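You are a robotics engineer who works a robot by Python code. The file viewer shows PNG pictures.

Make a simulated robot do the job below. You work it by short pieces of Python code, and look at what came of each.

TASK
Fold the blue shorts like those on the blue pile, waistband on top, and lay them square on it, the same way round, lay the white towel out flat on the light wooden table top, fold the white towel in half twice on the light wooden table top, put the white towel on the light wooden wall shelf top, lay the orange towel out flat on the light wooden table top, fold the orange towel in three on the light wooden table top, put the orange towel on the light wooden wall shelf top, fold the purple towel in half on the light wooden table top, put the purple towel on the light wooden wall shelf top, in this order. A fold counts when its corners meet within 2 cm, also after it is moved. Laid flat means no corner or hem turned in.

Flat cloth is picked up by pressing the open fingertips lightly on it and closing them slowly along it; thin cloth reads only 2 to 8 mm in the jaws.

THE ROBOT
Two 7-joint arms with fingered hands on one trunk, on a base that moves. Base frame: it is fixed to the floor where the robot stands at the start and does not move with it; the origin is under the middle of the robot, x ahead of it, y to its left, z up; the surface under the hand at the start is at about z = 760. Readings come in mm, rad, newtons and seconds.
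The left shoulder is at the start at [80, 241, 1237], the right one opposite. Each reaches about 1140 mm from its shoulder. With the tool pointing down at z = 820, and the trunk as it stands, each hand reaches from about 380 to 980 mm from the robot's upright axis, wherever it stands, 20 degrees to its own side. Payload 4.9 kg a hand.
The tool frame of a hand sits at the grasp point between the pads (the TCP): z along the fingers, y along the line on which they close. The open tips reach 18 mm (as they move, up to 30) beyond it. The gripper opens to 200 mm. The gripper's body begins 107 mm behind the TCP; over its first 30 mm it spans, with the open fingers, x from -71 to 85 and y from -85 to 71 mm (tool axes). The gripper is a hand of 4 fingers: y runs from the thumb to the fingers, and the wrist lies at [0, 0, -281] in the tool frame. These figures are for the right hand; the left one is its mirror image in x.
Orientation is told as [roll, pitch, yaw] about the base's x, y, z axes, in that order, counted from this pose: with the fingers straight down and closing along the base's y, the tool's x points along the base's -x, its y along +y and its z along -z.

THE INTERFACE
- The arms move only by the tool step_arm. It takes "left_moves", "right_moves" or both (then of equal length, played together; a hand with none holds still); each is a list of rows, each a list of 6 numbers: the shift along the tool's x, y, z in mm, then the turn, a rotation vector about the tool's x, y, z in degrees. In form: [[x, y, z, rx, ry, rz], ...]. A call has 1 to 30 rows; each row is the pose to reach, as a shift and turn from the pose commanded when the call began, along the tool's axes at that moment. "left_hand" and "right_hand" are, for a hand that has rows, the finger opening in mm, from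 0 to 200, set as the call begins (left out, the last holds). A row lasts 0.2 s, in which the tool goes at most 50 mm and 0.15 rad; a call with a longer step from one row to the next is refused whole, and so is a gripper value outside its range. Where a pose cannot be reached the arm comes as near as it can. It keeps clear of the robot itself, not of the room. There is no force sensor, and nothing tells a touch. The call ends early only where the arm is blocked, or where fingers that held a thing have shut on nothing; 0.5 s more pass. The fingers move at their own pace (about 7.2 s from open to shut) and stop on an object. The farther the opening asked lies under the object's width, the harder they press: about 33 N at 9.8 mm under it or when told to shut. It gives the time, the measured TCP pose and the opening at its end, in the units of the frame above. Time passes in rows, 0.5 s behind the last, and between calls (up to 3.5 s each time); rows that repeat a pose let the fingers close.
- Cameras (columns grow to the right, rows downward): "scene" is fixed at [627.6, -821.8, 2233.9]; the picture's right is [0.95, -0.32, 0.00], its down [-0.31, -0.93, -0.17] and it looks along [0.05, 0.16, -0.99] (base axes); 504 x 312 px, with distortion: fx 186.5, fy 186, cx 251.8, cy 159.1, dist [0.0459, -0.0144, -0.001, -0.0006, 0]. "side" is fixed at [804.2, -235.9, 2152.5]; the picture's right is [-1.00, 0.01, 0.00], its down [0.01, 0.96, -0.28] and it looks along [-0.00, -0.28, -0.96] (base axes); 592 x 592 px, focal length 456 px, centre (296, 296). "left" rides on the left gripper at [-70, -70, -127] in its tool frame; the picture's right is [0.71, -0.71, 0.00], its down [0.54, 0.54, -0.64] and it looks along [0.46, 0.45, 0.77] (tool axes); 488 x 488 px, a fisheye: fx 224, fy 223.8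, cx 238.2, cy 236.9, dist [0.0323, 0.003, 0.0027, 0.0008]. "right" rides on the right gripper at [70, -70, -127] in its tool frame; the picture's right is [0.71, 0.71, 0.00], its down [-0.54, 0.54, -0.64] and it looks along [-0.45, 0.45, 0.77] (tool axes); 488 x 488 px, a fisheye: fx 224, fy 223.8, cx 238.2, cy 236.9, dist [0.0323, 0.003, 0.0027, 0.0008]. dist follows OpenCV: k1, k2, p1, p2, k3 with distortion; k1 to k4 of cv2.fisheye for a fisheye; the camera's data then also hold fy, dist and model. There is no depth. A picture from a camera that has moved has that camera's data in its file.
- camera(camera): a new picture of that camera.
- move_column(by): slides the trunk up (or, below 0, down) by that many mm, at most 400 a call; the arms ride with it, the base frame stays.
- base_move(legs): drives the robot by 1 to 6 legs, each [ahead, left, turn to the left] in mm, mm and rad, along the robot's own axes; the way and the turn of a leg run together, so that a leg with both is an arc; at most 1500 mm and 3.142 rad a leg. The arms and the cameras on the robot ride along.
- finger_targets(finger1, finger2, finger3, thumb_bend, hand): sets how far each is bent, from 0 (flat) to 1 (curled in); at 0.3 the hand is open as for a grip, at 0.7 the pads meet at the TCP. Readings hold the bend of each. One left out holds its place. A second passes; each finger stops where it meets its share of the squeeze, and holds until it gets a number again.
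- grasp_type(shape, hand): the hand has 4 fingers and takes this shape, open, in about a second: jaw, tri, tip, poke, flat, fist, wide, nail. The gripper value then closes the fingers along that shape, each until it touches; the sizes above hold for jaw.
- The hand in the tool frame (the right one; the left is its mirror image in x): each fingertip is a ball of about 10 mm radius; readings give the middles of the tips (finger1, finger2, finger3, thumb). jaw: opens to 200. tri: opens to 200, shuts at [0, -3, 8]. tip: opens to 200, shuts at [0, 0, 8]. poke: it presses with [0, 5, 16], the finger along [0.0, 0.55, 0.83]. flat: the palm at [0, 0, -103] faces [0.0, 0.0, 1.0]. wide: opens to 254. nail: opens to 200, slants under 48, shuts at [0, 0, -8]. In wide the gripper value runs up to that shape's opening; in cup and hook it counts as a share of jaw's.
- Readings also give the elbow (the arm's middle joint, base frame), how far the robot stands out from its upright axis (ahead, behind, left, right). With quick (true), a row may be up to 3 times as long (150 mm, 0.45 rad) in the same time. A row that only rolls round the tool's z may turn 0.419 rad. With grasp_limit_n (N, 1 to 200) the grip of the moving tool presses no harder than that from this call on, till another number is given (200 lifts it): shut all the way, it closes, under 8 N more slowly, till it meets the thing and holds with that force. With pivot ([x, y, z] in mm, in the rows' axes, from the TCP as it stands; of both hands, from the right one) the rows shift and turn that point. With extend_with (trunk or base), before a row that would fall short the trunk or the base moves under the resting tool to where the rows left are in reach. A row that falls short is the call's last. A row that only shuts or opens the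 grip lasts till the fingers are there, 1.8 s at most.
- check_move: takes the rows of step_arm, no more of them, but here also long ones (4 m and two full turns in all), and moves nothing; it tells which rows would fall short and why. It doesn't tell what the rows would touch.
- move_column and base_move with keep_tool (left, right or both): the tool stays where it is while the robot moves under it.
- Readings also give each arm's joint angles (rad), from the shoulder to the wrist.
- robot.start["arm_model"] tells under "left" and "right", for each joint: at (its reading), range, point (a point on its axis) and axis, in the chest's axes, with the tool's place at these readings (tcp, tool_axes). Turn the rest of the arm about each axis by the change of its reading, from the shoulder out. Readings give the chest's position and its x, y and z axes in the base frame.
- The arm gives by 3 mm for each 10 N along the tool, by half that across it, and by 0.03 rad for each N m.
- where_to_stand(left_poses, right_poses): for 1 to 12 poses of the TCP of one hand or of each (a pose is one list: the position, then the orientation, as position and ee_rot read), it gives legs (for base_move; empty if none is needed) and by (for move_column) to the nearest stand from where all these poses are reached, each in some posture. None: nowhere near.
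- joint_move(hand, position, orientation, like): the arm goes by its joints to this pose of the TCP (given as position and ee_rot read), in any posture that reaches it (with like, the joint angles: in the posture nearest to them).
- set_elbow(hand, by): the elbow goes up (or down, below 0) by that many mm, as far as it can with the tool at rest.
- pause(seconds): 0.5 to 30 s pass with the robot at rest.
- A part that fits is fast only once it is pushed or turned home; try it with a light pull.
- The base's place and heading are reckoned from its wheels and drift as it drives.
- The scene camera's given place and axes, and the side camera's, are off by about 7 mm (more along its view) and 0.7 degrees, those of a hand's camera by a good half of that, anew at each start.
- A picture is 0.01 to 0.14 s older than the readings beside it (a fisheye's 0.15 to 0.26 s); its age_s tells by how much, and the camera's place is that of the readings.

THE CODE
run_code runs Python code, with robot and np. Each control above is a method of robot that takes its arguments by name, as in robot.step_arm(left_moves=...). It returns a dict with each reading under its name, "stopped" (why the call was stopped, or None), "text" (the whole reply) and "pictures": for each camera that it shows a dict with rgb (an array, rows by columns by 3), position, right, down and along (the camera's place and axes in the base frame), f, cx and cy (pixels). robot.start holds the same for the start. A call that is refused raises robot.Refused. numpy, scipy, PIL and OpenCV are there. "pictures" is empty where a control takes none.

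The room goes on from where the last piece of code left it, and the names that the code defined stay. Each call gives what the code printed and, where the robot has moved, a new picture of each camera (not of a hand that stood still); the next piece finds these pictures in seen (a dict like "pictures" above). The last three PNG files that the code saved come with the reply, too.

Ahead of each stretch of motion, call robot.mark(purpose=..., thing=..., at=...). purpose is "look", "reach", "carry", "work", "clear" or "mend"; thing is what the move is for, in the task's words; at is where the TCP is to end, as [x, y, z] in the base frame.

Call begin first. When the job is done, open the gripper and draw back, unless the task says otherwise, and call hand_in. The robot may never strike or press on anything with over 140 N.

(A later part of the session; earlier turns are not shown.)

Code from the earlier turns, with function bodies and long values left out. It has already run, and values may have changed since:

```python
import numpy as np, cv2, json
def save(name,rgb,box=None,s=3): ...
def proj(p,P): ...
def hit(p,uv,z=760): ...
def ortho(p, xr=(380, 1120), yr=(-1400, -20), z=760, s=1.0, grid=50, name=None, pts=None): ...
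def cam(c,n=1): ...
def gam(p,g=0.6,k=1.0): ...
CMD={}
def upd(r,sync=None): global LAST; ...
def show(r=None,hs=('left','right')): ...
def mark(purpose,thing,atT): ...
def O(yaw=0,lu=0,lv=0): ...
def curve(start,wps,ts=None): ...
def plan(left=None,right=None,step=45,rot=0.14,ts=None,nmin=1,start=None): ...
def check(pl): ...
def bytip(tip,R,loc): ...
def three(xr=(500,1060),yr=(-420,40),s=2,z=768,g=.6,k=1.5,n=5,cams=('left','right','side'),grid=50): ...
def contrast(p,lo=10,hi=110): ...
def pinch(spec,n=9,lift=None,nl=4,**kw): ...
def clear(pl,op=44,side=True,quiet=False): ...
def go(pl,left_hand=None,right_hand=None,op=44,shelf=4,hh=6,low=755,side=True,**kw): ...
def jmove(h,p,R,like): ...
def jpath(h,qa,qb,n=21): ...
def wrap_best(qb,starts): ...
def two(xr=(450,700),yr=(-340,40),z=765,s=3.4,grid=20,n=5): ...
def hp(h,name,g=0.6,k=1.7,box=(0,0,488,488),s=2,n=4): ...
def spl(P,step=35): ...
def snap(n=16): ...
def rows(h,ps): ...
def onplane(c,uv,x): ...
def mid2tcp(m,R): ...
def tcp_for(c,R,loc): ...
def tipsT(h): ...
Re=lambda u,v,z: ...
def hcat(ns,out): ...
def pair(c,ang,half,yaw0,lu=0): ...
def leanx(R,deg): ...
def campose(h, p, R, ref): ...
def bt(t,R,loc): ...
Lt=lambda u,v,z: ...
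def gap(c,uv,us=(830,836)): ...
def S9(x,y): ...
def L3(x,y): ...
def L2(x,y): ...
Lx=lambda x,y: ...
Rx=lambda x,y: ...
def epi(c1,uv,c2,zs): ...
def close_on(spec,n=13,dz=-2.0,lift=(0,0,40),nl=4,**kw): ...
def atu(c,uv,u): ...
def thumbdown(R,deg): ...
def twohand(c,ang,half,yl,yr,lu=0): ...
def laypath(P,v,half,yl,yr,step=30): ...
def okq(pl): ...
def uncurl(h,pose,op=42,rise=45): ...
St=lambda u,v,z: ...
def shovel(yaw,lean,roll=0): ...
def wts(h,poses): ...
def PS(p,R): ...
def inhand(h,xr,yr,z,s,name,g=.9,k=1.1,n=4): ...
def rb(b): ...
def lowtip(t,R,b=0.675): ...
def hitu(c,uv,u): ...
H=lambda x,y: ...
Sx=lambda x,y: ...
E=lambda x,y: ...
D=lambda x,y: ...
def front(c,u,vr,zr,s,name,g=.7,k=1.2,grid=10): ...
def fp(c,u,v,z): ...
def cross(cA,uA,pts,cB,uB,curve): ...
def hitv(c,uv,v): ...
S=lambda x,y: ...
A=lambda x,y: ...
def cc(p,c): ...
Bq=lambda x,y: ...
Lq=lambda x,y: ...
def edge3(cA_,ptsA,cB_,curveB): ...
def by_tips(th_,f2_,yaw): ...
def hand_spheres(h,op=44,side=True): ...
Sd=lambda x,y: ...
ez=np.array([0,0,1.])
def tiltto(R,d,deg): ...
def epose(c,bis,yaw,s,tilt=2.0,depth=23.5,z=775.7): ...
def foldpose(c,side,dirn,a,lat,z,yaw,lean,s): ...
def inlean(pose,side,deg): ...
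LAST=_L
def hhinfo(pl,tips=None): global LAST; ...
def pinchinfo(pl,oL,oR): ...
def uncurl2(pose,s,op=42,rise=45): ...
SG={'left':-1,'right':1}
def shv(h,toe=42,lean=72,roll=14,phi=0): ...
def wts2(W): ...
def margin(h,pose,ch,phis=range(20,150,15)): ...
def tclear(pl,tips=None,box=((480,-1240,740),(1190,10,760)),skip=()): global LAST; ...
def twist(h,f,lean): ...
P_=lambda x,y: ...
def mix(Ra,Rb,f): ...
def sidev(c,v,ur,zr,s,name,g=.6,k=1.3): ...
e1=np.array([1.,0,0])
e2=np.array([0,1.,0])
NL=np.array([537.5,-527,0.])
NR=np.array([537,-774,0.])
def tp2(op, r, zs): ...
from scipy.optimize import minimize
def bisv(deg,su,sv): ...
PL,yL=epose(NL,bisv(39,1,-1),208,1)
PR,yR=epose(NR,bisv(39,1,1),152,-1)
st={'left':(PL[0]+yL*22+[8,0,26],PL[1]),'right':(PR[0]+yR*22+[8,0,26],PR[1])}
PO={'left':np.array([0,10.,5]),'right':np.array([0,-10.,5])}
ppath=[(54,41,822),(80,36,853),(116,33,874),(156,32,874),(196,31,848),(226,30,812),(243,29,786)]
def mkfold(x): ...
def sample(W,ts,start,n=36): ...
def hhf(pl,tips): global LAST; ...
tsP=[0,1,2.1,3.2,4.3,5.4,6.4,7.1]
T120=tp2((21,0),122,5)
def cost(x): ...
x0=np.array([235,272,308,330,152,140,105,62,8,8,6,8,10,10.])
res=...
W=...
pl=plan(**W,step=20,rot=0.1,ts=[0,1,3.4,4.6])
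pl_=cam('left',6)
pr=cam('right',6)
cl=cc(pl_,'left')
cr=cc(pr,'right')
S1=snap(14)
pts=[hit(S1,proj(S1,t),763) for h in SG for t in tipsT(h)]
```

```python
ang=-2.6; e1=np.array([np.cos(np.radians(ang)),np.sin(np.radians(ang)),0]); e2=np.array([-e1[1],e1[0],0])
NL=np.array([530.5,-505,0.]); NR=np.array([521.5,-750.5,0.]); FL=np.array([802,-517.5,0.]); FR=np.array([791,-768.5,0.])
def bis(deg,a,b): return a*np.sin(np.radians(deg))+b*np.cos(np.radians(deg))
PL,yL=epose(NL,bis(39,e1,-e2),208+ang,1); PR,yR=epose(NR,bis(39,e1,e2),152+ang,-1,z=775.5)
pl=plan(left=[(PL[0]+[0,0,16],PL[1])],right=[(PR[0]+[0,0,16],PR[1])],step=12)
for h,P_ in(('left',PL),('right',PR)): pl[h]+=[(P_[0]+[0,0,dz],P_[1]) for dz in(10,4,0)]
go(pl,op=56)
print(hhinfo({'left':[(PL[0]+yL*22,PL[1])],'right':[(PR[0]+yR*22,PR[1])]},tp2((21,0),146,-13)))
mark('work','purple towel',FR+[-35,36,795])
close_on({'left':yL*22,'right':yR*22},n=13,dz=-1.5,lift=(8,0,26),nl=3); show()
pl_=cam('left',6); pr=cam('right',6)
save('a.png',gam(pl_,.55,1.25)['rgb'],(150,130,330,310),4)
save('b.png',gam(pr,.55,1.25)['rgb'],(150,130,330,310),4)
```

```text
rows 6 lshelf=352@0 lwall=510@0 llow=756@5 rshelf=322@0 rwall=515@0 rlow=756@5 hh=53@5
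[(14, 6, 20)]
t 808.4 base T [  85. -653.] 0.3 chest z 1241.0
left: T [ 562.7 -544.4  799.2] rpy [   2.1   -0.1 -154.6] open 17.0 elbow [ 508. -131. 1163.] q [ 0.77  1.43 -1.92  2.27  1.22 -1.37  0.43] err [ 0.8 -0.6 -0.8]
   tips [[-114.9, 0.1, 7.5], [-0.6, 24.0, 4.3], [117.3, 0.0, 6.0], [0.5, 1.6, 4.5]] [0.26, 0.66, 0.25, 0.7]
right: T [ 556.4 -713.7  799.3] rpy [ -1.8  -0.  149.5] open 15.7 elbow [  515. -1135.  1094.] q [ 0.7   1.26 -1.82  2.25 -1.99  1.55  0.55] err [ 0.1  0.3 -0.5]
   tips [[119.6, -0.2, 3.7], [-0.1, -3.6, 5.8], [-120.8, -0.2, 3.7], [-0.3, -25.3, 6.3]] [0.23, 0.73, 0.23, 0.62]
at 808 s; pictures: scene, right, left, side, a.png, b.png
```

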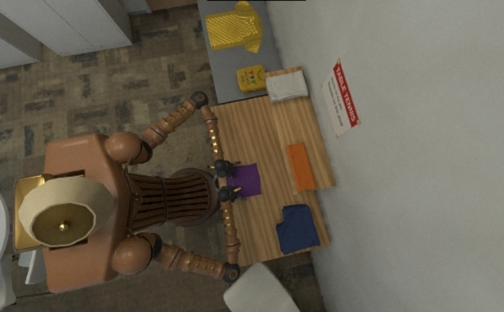

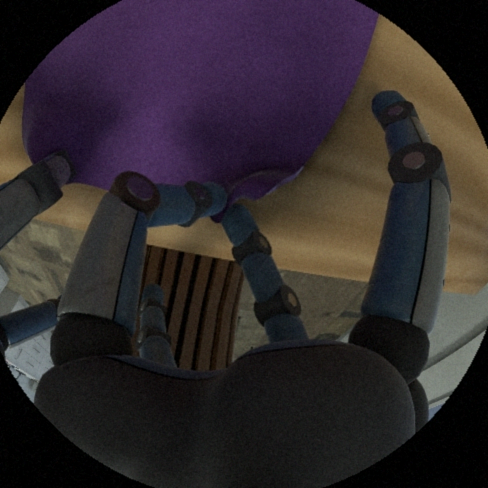

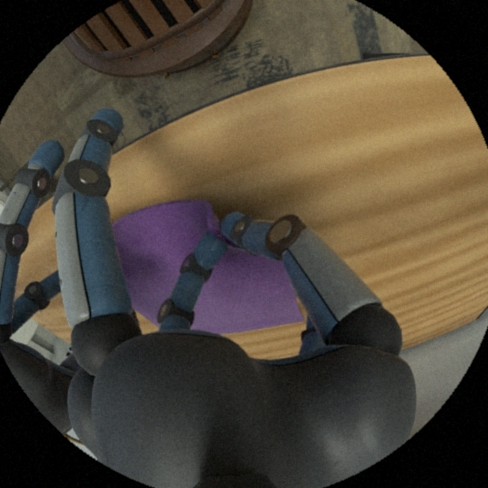

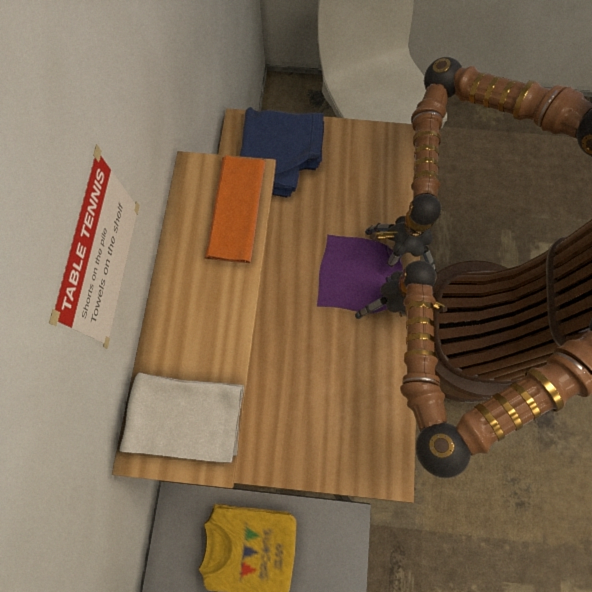

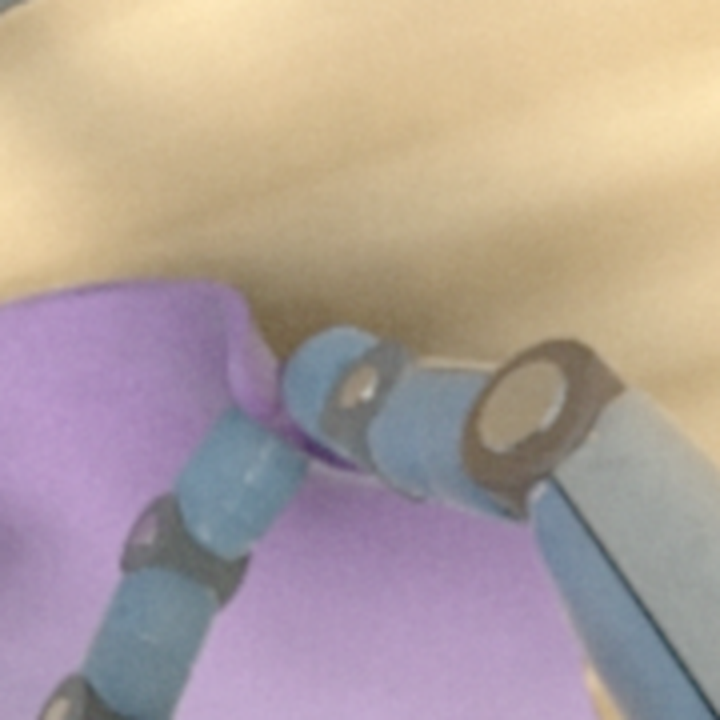

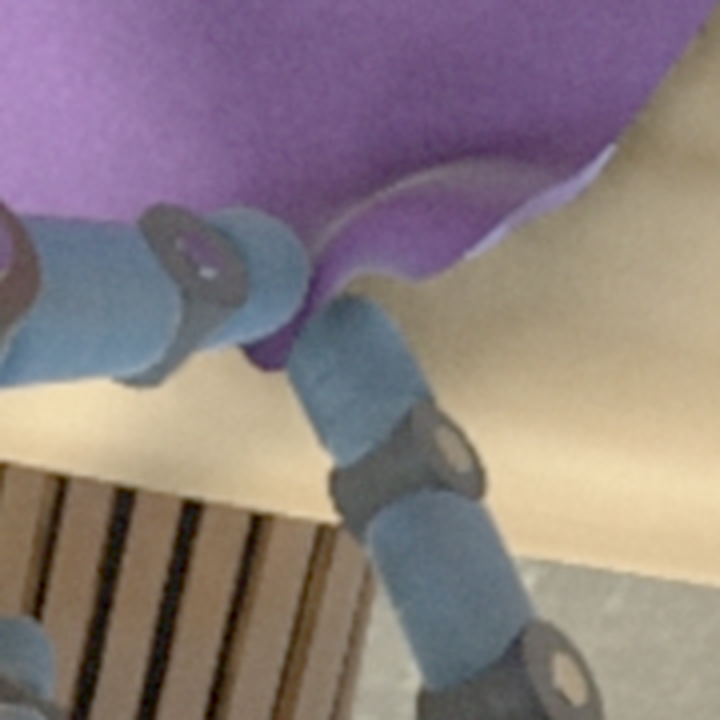

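```python
PO={'left':np.array([0,12.8,4.4]),'right':np.array([0,-14.5,6.])}
print({h:(CMD[h][0]+CMD[h][1]@PO[h]).round(1) for h in SG})
nm=(NL+NR)/2; fm=(FL+FR)/2; Lp=np.linalg.norm(fm-nm); ed=(fm-nm)/Lp
ppath=[(54,160,822),(80,172,851),(115,179,869),(154,182,870),(194,184,846),(224,185,812),(241,186,786)]
def mkfold(x):
    yl=[x[0],x[1],x[2],x[3],334,332,330]; yr=[152,x[4],x[5],x[6],x[7],40,33]
    kl=[x[8]*.5,x[8],x[9],x[10],4,2,0]; kr=[x[11]*.5,x[11],x[12],x[13],x[13]*.6,2,0]; ln=[0,0,2,7,14,22,26]
    W={}
    for h,side,ys,ks,s in(('left',e2,yl,kl,1),('right',-e2,yr,kr,-1)):
        W[h]=[]
        for (a,w,z),y,k,l in zip(ppath,ys,ks,ln):
            R=O(y+ang); R=tiltto(R,-s*R[:,1],l); R=tiltto(R,-side,k)
            W[h].append(bt(nm+ed*a+side*w/2+ez*z,R,PO[h]))
    return W
x0=np.array([232,270,310,332,152,138,104,62,9,9,7,8,11,10.])
pf=plan(**mkfold(x0),step=24,rot=0.148,ts=tsP)
print([x[0] for x in hhinfo(pf)]); clear(pf,side='now'); check(pf)
print([[round((p+R@np.array(t))[2]) for t in (LAST[h+'_fingertips'][0],LAST[h+'_fingertips'][2])] for h in SG for p,R in pf[h][::4]])
```

```text
{'left': array([ 567.4, -555.5,  796. ]), 'right': array([ 563.8, -701.3,  794.3])}
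[38, 37, 35, 33, 31, 28, 27, 26, 28, 34, 42, 48, 35, 26, 20, 19, 25, 35, 41, 39, 39, 39, 41, 30, 22, 16, 14, 20, 30, 43, 33, 26, 19, 15, 14, 15, 16, 18, 19, 20, 21, 22, 22]
rows 43 lshelf=76@42 lwall=325@42 llow=777@42 rshelf=88@40 rwall=329@42 rlow=777@42 hh=14@26
every row is in reach
left fingertips at the last pose, as now bent (base frame): [[791.0, -709.0, 789.0], [715.0, -619.0, 782.0], [610.0, -564.0, 790.0], [703.0, -635.0, 791.0]]
right fingertips at the last pose, as now bent (base frame): [[566.0, -849.0, 794.0], [676.0, -802.0, 791.0], [786.0, -749.0, 795.0], [684.0, -819.0, 782.0]]
[[794, 795], [806, 802], [829, 814], [859, 827], [878, 844], [881, 858], [877, 864], [862, 854], [837, 833], [811, 809], [793, 794], [797, 798], [806, 810], [822, 830], [840, 854], [852, 874], [854, 889], [853, 894], [847, 877], [833, 848], [813, 817], [798, 799]]
at 808 s; pictures: scene, side
```

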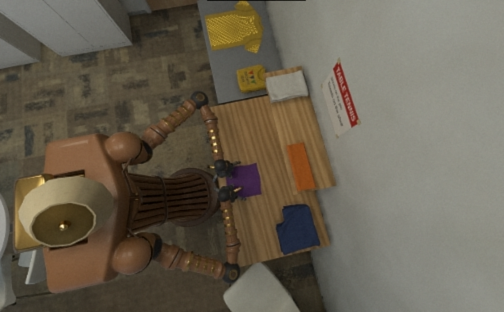

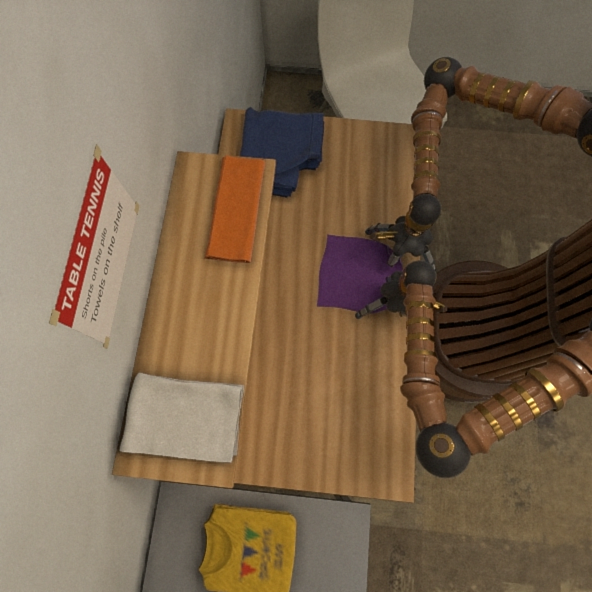

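```python
ppath=[(54,158,822),(80,169,851),(115,176,869),(154,179,870),(194,181,846),(224,182,812),(241,183,786)]
pf=plan(**mkfold(x0),step=26,rot=0.149,ts=[0,1,2.3,3.7,5.1,6.5,7.5,8.1])
go(pf,side='now',hh=9); show()
pl_=cam('left',8); pr=cam('right',8); cl=cc(pl_,'left'); cr=cc(pr,'right'); S1=snap(10)
ortho(gam(cl,.6,1.3),xr=(630,830),yr=(-800,-480),s=3,z=766,grid=20,name='a.png')
ortho(gam(cr,.6,1.3),xr=(630,830),yr=(-800,-480),s=3,z=766,grid=20,name='b.png')
ortho(gam(S1,.7,1.3),xr=(630,830),yr=(-800,-480),s=3,z=766,grid=20,name='c.png')
```

```text
rows 38 lshelf=76@37 lwall=325@37 llow=777@37 rshelf=88@37 rwall=329@37 rlow=777@37 hh=11@24
t 817.0 base T [  85. -653.] 0.3 chest z 1239.8
left: T [ 766.4 -558.2  794.7] rpy [-25.8  -0.1 -32.5] open 16.6 elbow [ 511. -186. 1061.] q [ 0.68  1.15 -1.52  1.49  1.59 -1.48  1.78] err [ 0.7 -0.2 -0.9]
   tips [[-114.9, 0.1, 7.5], [-6.6, 21.9, 3.7], [115.3, -0.4, 5.5], [0.2, 1.9, 3.8]] [0.26, 0.67, 0.26, 0.7]
right: T [ 756.6 -723.4  797.1] rpy [25.8 -0.1 30.6] open 15.0 elbow [  508. -1110.  1044.] q [ 0.67  1.11 -1.48  1.54 -1.61  1.5   1.87] err [-0.6  0.3 -0.6]
   tips [[116.4, -0.3, 6.8], [4.4, -5.0, 5.9], [-115.3, -0.6, 5.8], [0.0, -25.1, 6.4]] [0.26, 0.73, 0.26, 0.62]
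at 817 s; pictures: scene, right, left, side, a.png, b.png, c.png
```

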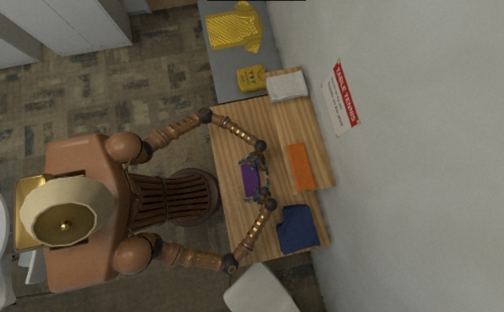

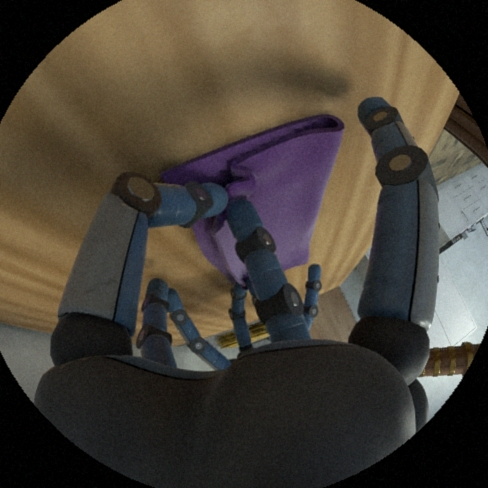

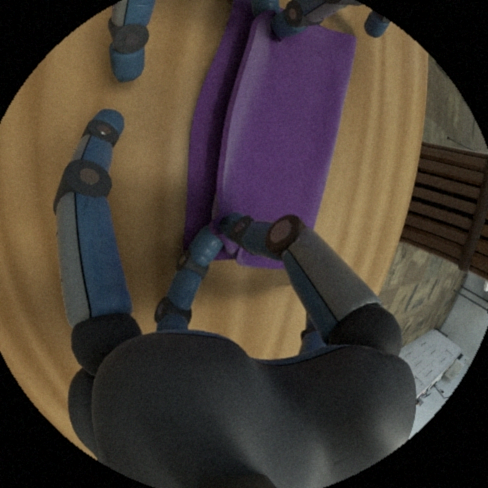

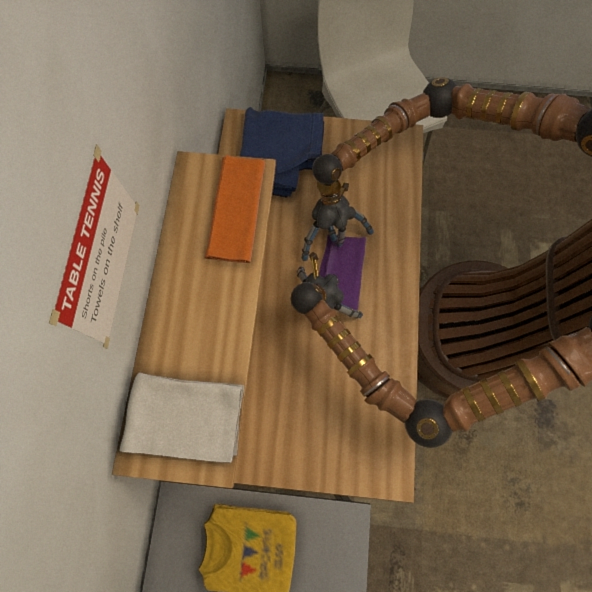

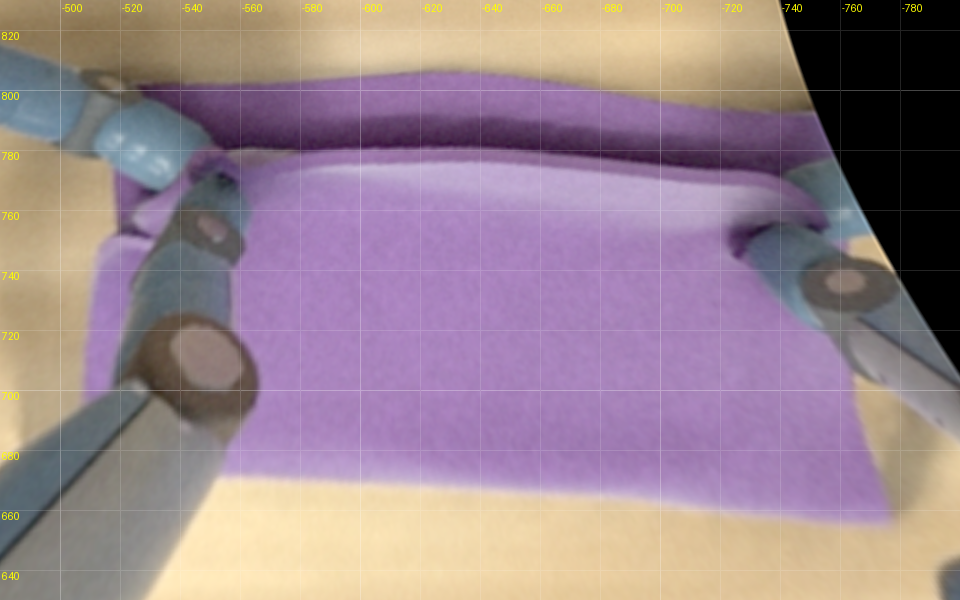

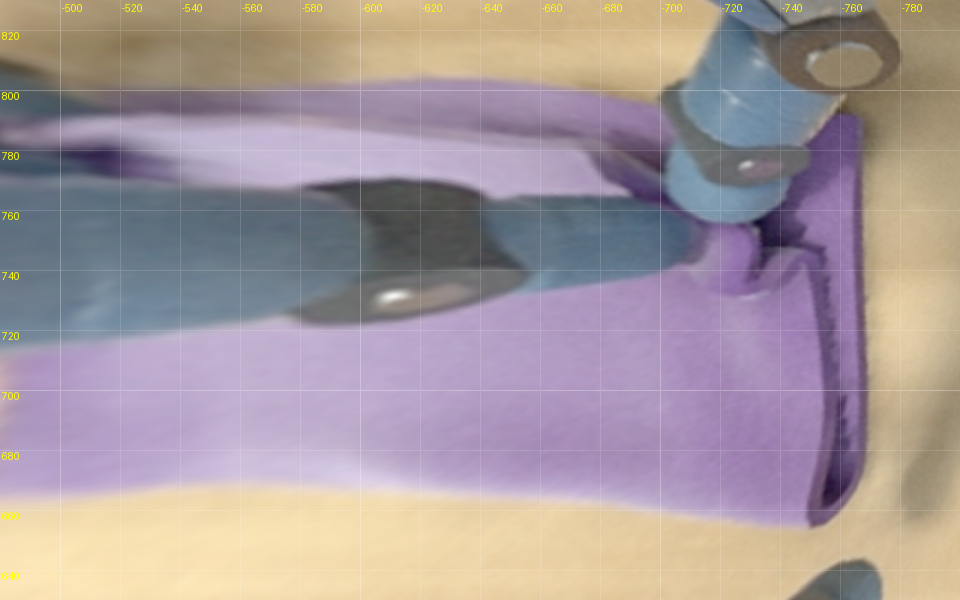

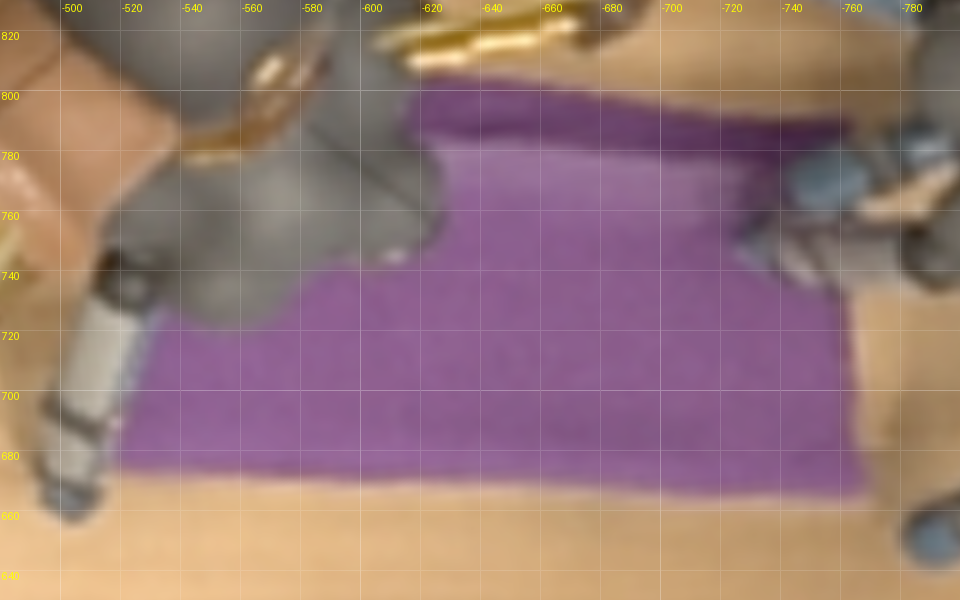

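```python
pl={'left':uncurl2(CMD['left'],1,rise=30),'right':uncurl2(CMD['right'],-1,rise=30)}
for h,y,s in(('left',330,1),('right',33,-1)):
    R=O(y+ang)
    for k,f in zip((-4,-3,-2,-1),(.9,.7,.5,.3)):
        pl[h][k]=(pl[h][k][0],tiltto(R,-s*R[:,1],26*f))
mark('clear','purple towel',pl['right'][-1][0])
go(pl,left_hand=44,right_hand=44,op=44,side=True,hh=0); show()
pl_=cam('left',12); pr=cam('right',12); cl=cc(pl_,'left'); cr=cc(pr,'right'); S1=snap(10)
ortho(gam(cl,.55,1.3),xr=(640,840),yr=(-700,-480),s=4.4,z=766,grid=20,name='a.png')
ortho(gam(cr,.55,1.3),xr=(640,840),yr=(-810,-590),s=4.4,z=766,grid=20,name='b.png')
ortho(gam(S1,.7,1.3),xr=(630,830),yr=(-800,-480),s=3,z=766,grid=20,name='c.png')
```

```text
rows 12 lshelf=61@7 lwall=286@9 llow=767@0 rshelf=78@8 rwall=293@10 rlow=769@0 hh=8@0
t 819.8 base T [  85. -653.] 0.3 chest z 1240.3
left: T [ 779.2 -537.3  838.3] rpy [ -7.8  -0.2 -32.3] open 45.4 elbow [ 533. -181. 1125.] q [ 0.65  1.31 -1.58  1.65  1.43 -1.52  2.  ] err [ 0.2 -0.3 -0.5]
   tips [[-145.9, -0.2, -13.0], [0.2, 32.4, 7.7], [145.5, -0.1, -13.3], [0.0, -32.5, 7.6]] [0.0, 0.61, 0.0, 0.61]
right: T [ 770.  -744.7  840.4] rpy [ 7.6  0.  30.3] open 43.8 elbow [  537. -1110.  1108.] q [ 0.63  1.27 -1.54  1.68 -1.76  1.57  2.08] err [ 0.2  0.5 -0.6]
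   tips [[146.2, -0.2, -12.4], [-0.6, 32.2, 8.9], [-146.0, 0.0, -13.4], [0.1, -32.0, 7.2]] [0.0, 0.61, 0.0, 0.61]
at 820 s; pictures: scene, right, left, side, a.png, b.png, c.png
```

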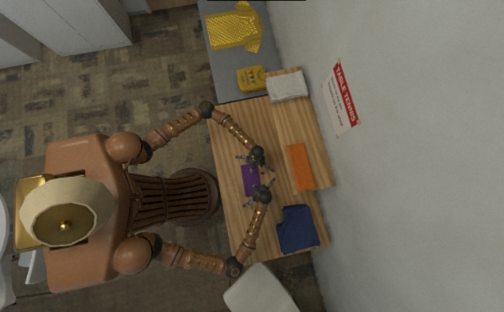

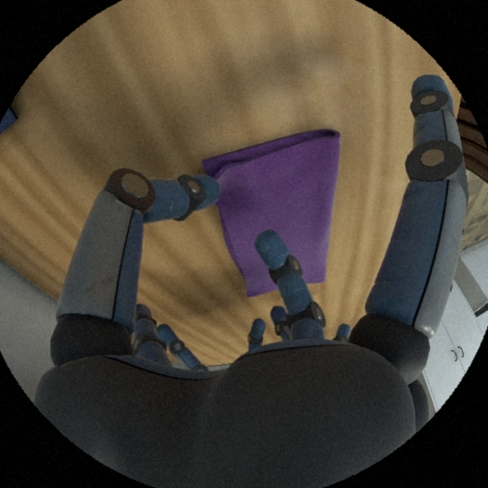

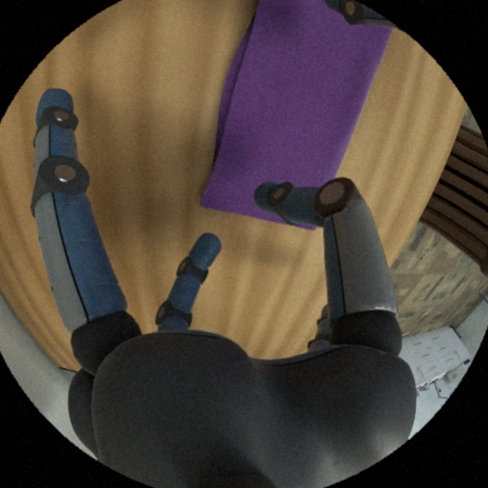

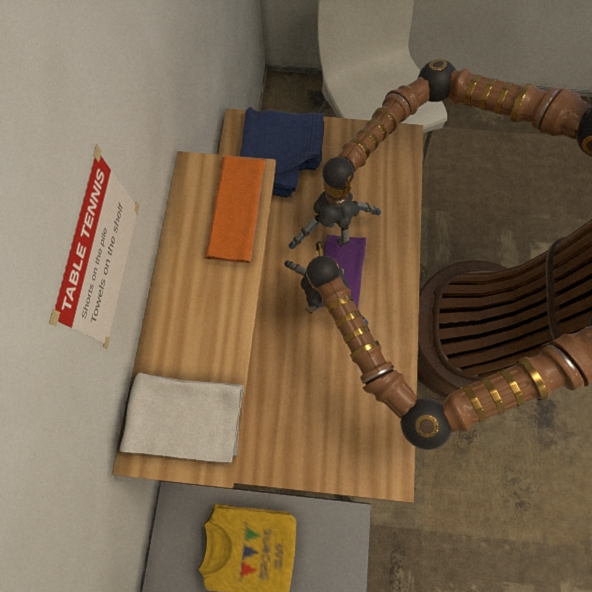

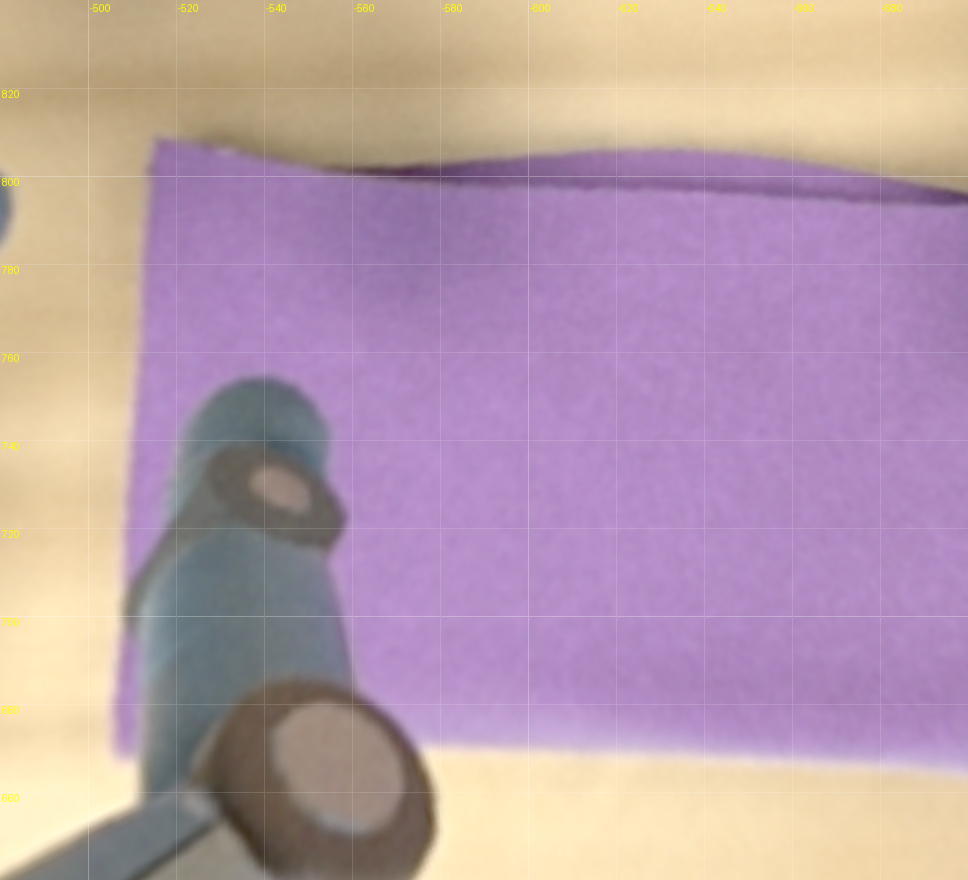

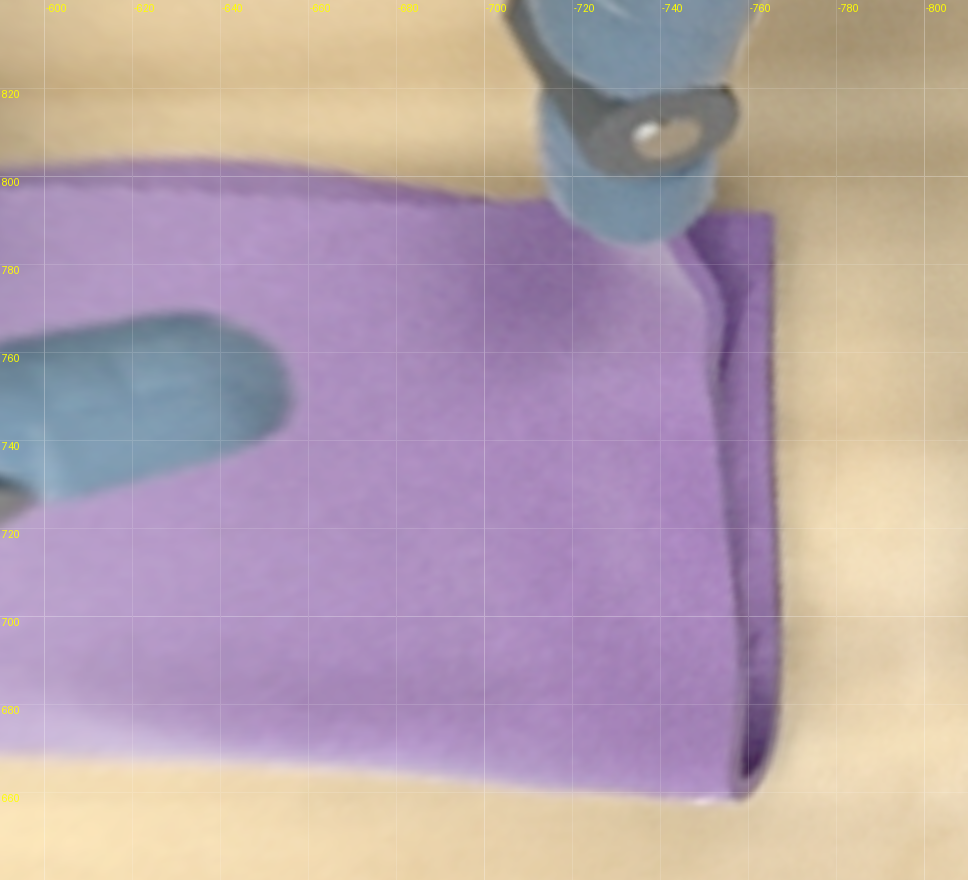

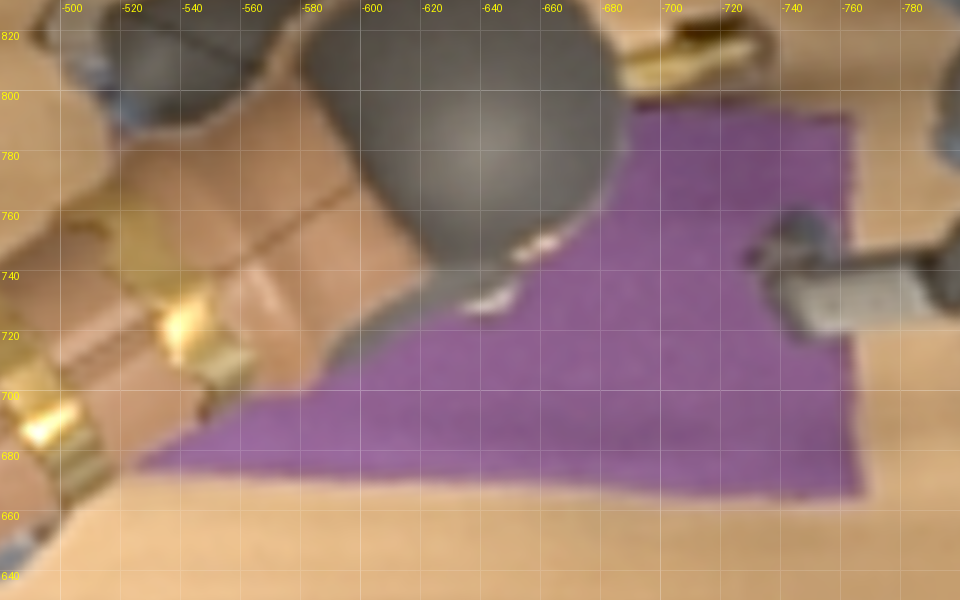

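```python
locR=np.array([-0.6,32.2,8.9]); RR=O(31+ang); RR=tiltto(RR,-RR[:,1],7)
pa=[(762,-722,800),(770,-731,780),(781,-742,779),(791,-752,778.5)]
cL=np.array([805.5,-516.5,0]); cR=np.array([795,-764,0.])
PL,yL=epose(cL,bis(39,-e1,-e2),332+ang,-1,tilt=3.6,z=776.6); PR,yR=epose(cR,bis(39,-e1,e2),30+ang,1,tilt=3.6,z=776.4)
pr_=plan(right=[bt(t,RR,locR) for t in pa],step=14,ts=[0,2.6,4.3,5.8,7.2])['right']
e=np.array(pa[-1]); pr_+=[bt(e+[0,0,dz],RR,locR) for dz in(-4,-6.5,-7,-7,-2,10)]
pr_+=plan(right=[(PR[0]+[0,0,30],PR[1])],start={'right':pr_[-1]},step=14)['right']
pl={'right':pr_}; pl['left']=plan(left=[(PL[0]+[0,0,30],PL[1])],nmin=len(pr_))['left']
mark('work','purple towel',pr_[-7][0])
go(pl,side='now',hh=10); upd(robot.pause(seconds=1.5)); show()
pl_=cam('left',12); pr=cam('right',12); cl=cc(pl_,'left'); cr=cc(pr,'right')
ortho(gam(cl,.55,1.3),xr=(720,840),yr=(-600,-480),s=7,z=765,grid=10,name='a.png',pts=[cL])
ortho(gam(cr,.55,1.3),xr=(720,840),yr=(-810,-690),s=7,z=765,grid=10,name='b.png',pts=[cR])
save('c.png',gam(pr,.55,1.3)['rgb'],(180,100,380,260),5)
```

```text
rows 19 lshelf=97@0 lwall=274@17 llow=793@18 rshelf=108@16 rwall=257@8 rlow=768@12 hh=35@2
t 825.7 base T [  85. -653.] 0.3 chest z 1240.4
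left: T [ 790.6 -534.4  806.2] rpy [ -3.9   0.  -30.8] open 45.4 elbow [ 537. -193. 1115.] q [ 0.62  1.29 -1.62  1.61  1.35 -1.5   2.03] err [ 0.7 -0.3 -0.4]
   tips [[-145.9, -0.2, -13.0], [0.2, 32.4, 7.7], [145.5, -0.1, -13.3], [0.0, -32.5, 7.6]] [0.0, 0.61, 0.0, 0.61]
right: T [ 781.  -744.6  806.3] rpy [ 3.4  0.2 27.3] open 42.6 elbow [  542. -1097.  1100.] q [ 0.6   1.25 -1.58  1.64 -1.84  1.55  2.14] err [-0.1  0.5 -0.1]
   tips [[146.2, -0.2, -12.4], [-0.6, 32.2, 8.9], [-146.0, 0.0, -13.4], [0.1, -32.0, 7.2]] [0.0, 0.61, 0.0, 0.61]
at 826 s; pictures: scene, right, left, side, a.png, b.png, c.png
```

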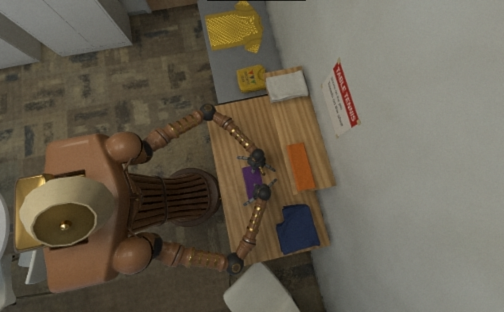

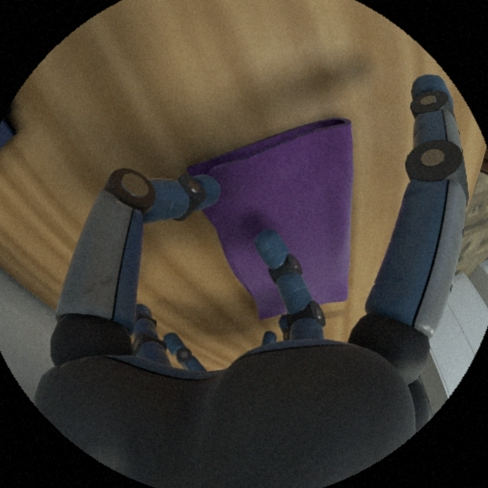

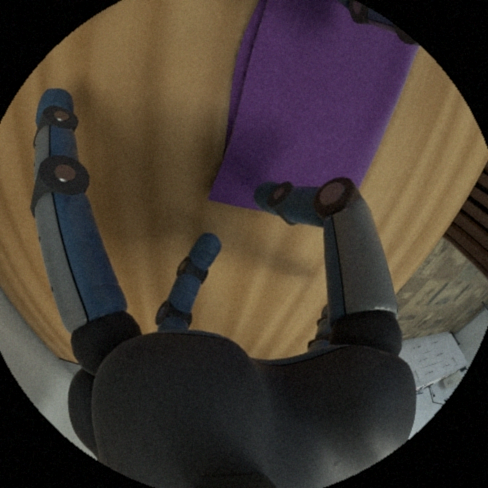

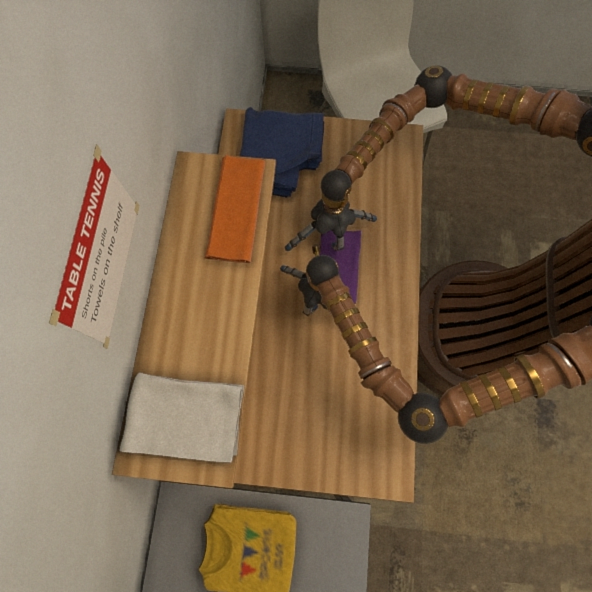

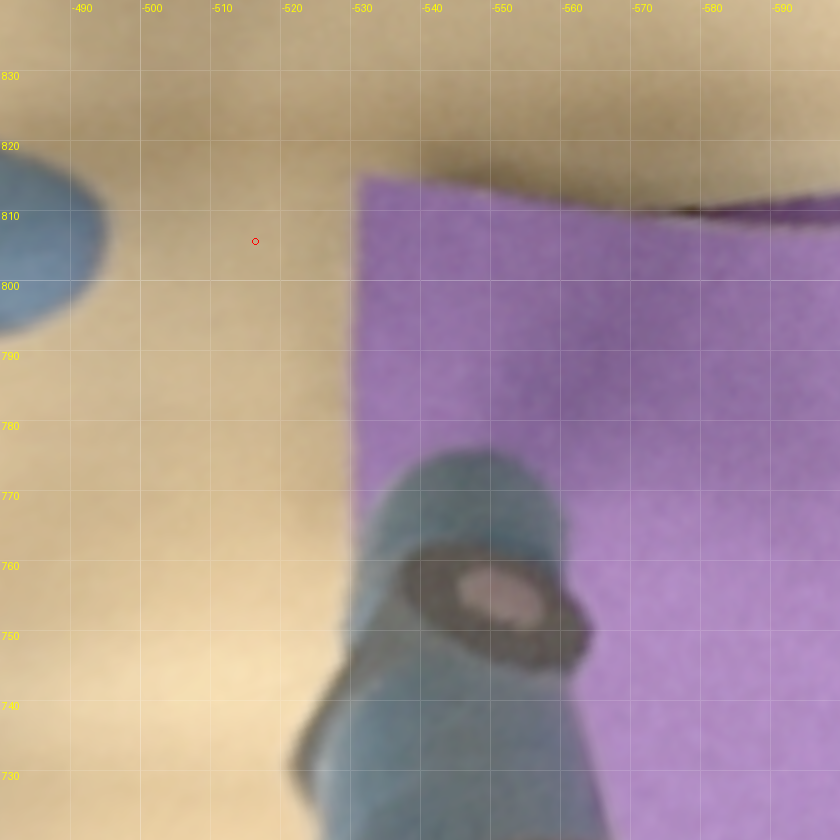

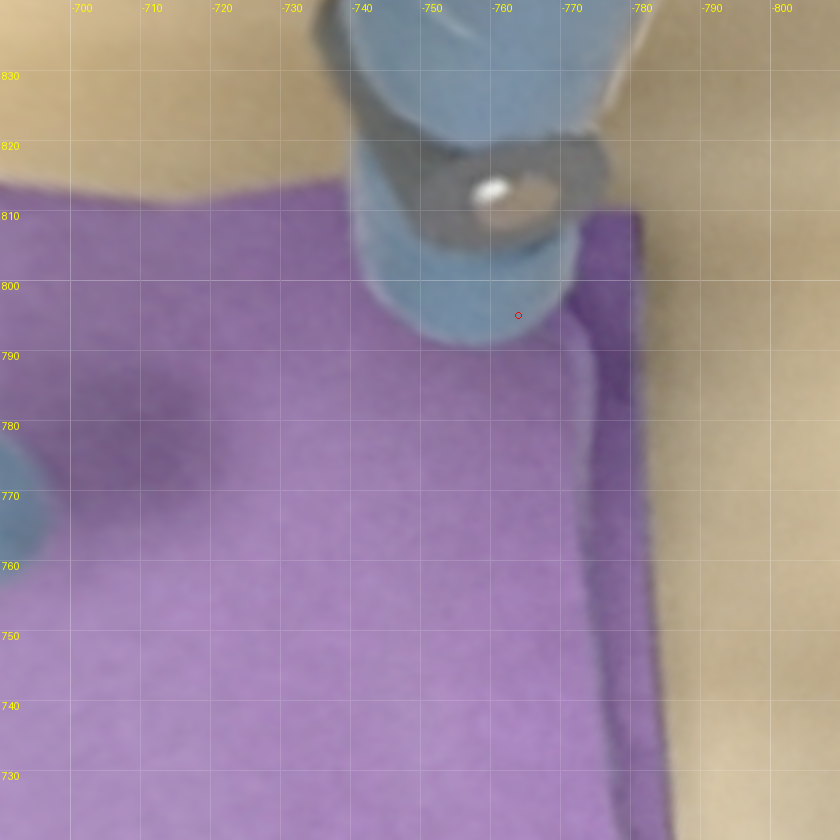

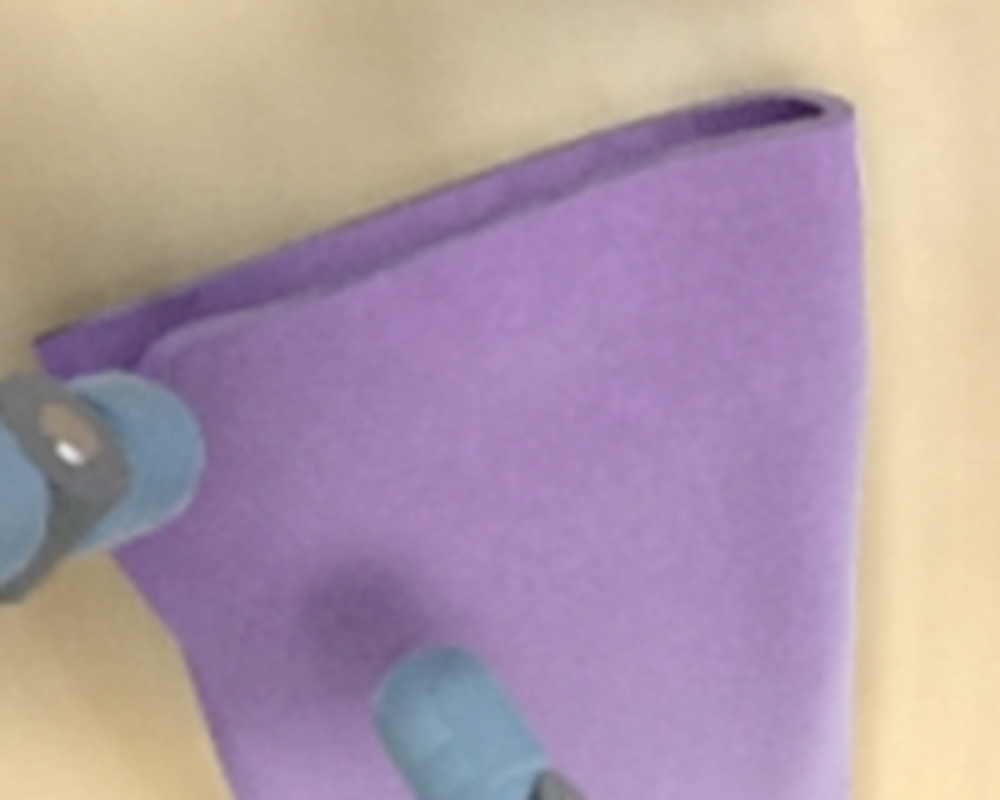

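```python
RR=O(29); RR=tiltto(RR,-RR[:,1],7)
e=np.array([808.5,-765,772.])
pr_=plan(right=[bt(e+[-8,8,28],RR,locR),bt(e+[-3,3,19],RR,locR)],step=14)['right']
pr_+=[bt(e+d,RR,locR) for d in([-0.7,0.7,11],[0,0,4],[0,0,0],[0,0,0],[0,0,0],[0,0,5],[0,0,16])]
cL=np.array([812.5,-532,0]); cR=np.array([814,-778,0.]); ang=-0.3; e1=np.array([1.,0,0]); e2=np.array([0,1.,0])
PL,yL=epose(cL,bis(39,-e1,-e2),331.5,-1,tilt=3.6,z=776.6); PR,yR=epose(cR,bis(39,-e1,e2),28.5,1,tilt=3.6,z=776.4)
pr_+=plan(right=[(PR[0]+[-6,6,34],PR[1])],start={'right':pr_[-1]},step=14)['right']
pl={'right':pr_}; pl['left']=plan(left=[(PL[0]+[0,0,30],PL[1])],nmin=len(pr_))['left']
mark('mend','purple towel',pr_[-7][0])
go(pl,side='now',hh=10); upd(robot.pause(seconds=1.5)); show()
pl_=cam('left',12); pr=cam('right',12); cl=cc(pl_,'left'); cr=cc(pr,'right')
ortho(gam(cl,.55,1.3),xr=(720,840),yr=(-600,-480),s=7,z=765,grid=10,name='a.png',pts=[cL])
ortho(gam(cr,.55,1.3),xr=(720,840),yr=(-810,-690),s=7,z=765,grid=10,name='b.png',pts=[cR])
save('c.png',gam(pr,.55,1.3)['rgb'],(160,100,360,260),5)
```

```text
rows 18 lshelf=91@16 lwall=264@17 llow=793@17 rshelf=92@12 rwall=240@7 rlow=768@8 hh=34@17
t 831.2 base T [  85. -653.] 0.3 chest z 1240.2
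left: T [ 798.5 -550.7  806.3] rpy [ -3.4  -0.1 -28.8] open 45.4 elbow [ 547. -208. 1117.] q [ 0.58  1.3  -1.61  1.58  1.34 -1.5   2.07] err [ 0.8 -0.4 -0.3]
   tips [[-145.9, -0.2, -13.0], [0.2, 32.4, 7.7], [145.5, -0.1, -13.3], [0.0, -32.5, 7.6]] [0.0, 0.61, 0.0, 0.61]
right: T [ 793.4 -753.7  810.3] rpy [ 3.3 -0.1 28.6] open 43.8 elbow [  543. -1098.  1107.] q [ 0.6   1.27 -1.58  1.61 -1.83  1.54  2.09] err [ 0.2  0.  -0.1]
   tips [[146.2, -0.2, -12.4], [-0.7, 31.1, 8.5], [-146.0, 0.0, -13.4], [0.1, -32.0, 7.2]] [0.0, 0.61, 0.0, 0.61]
at 831 s; pictures: scene, right, left, side, a.png, b.png, c.png
```

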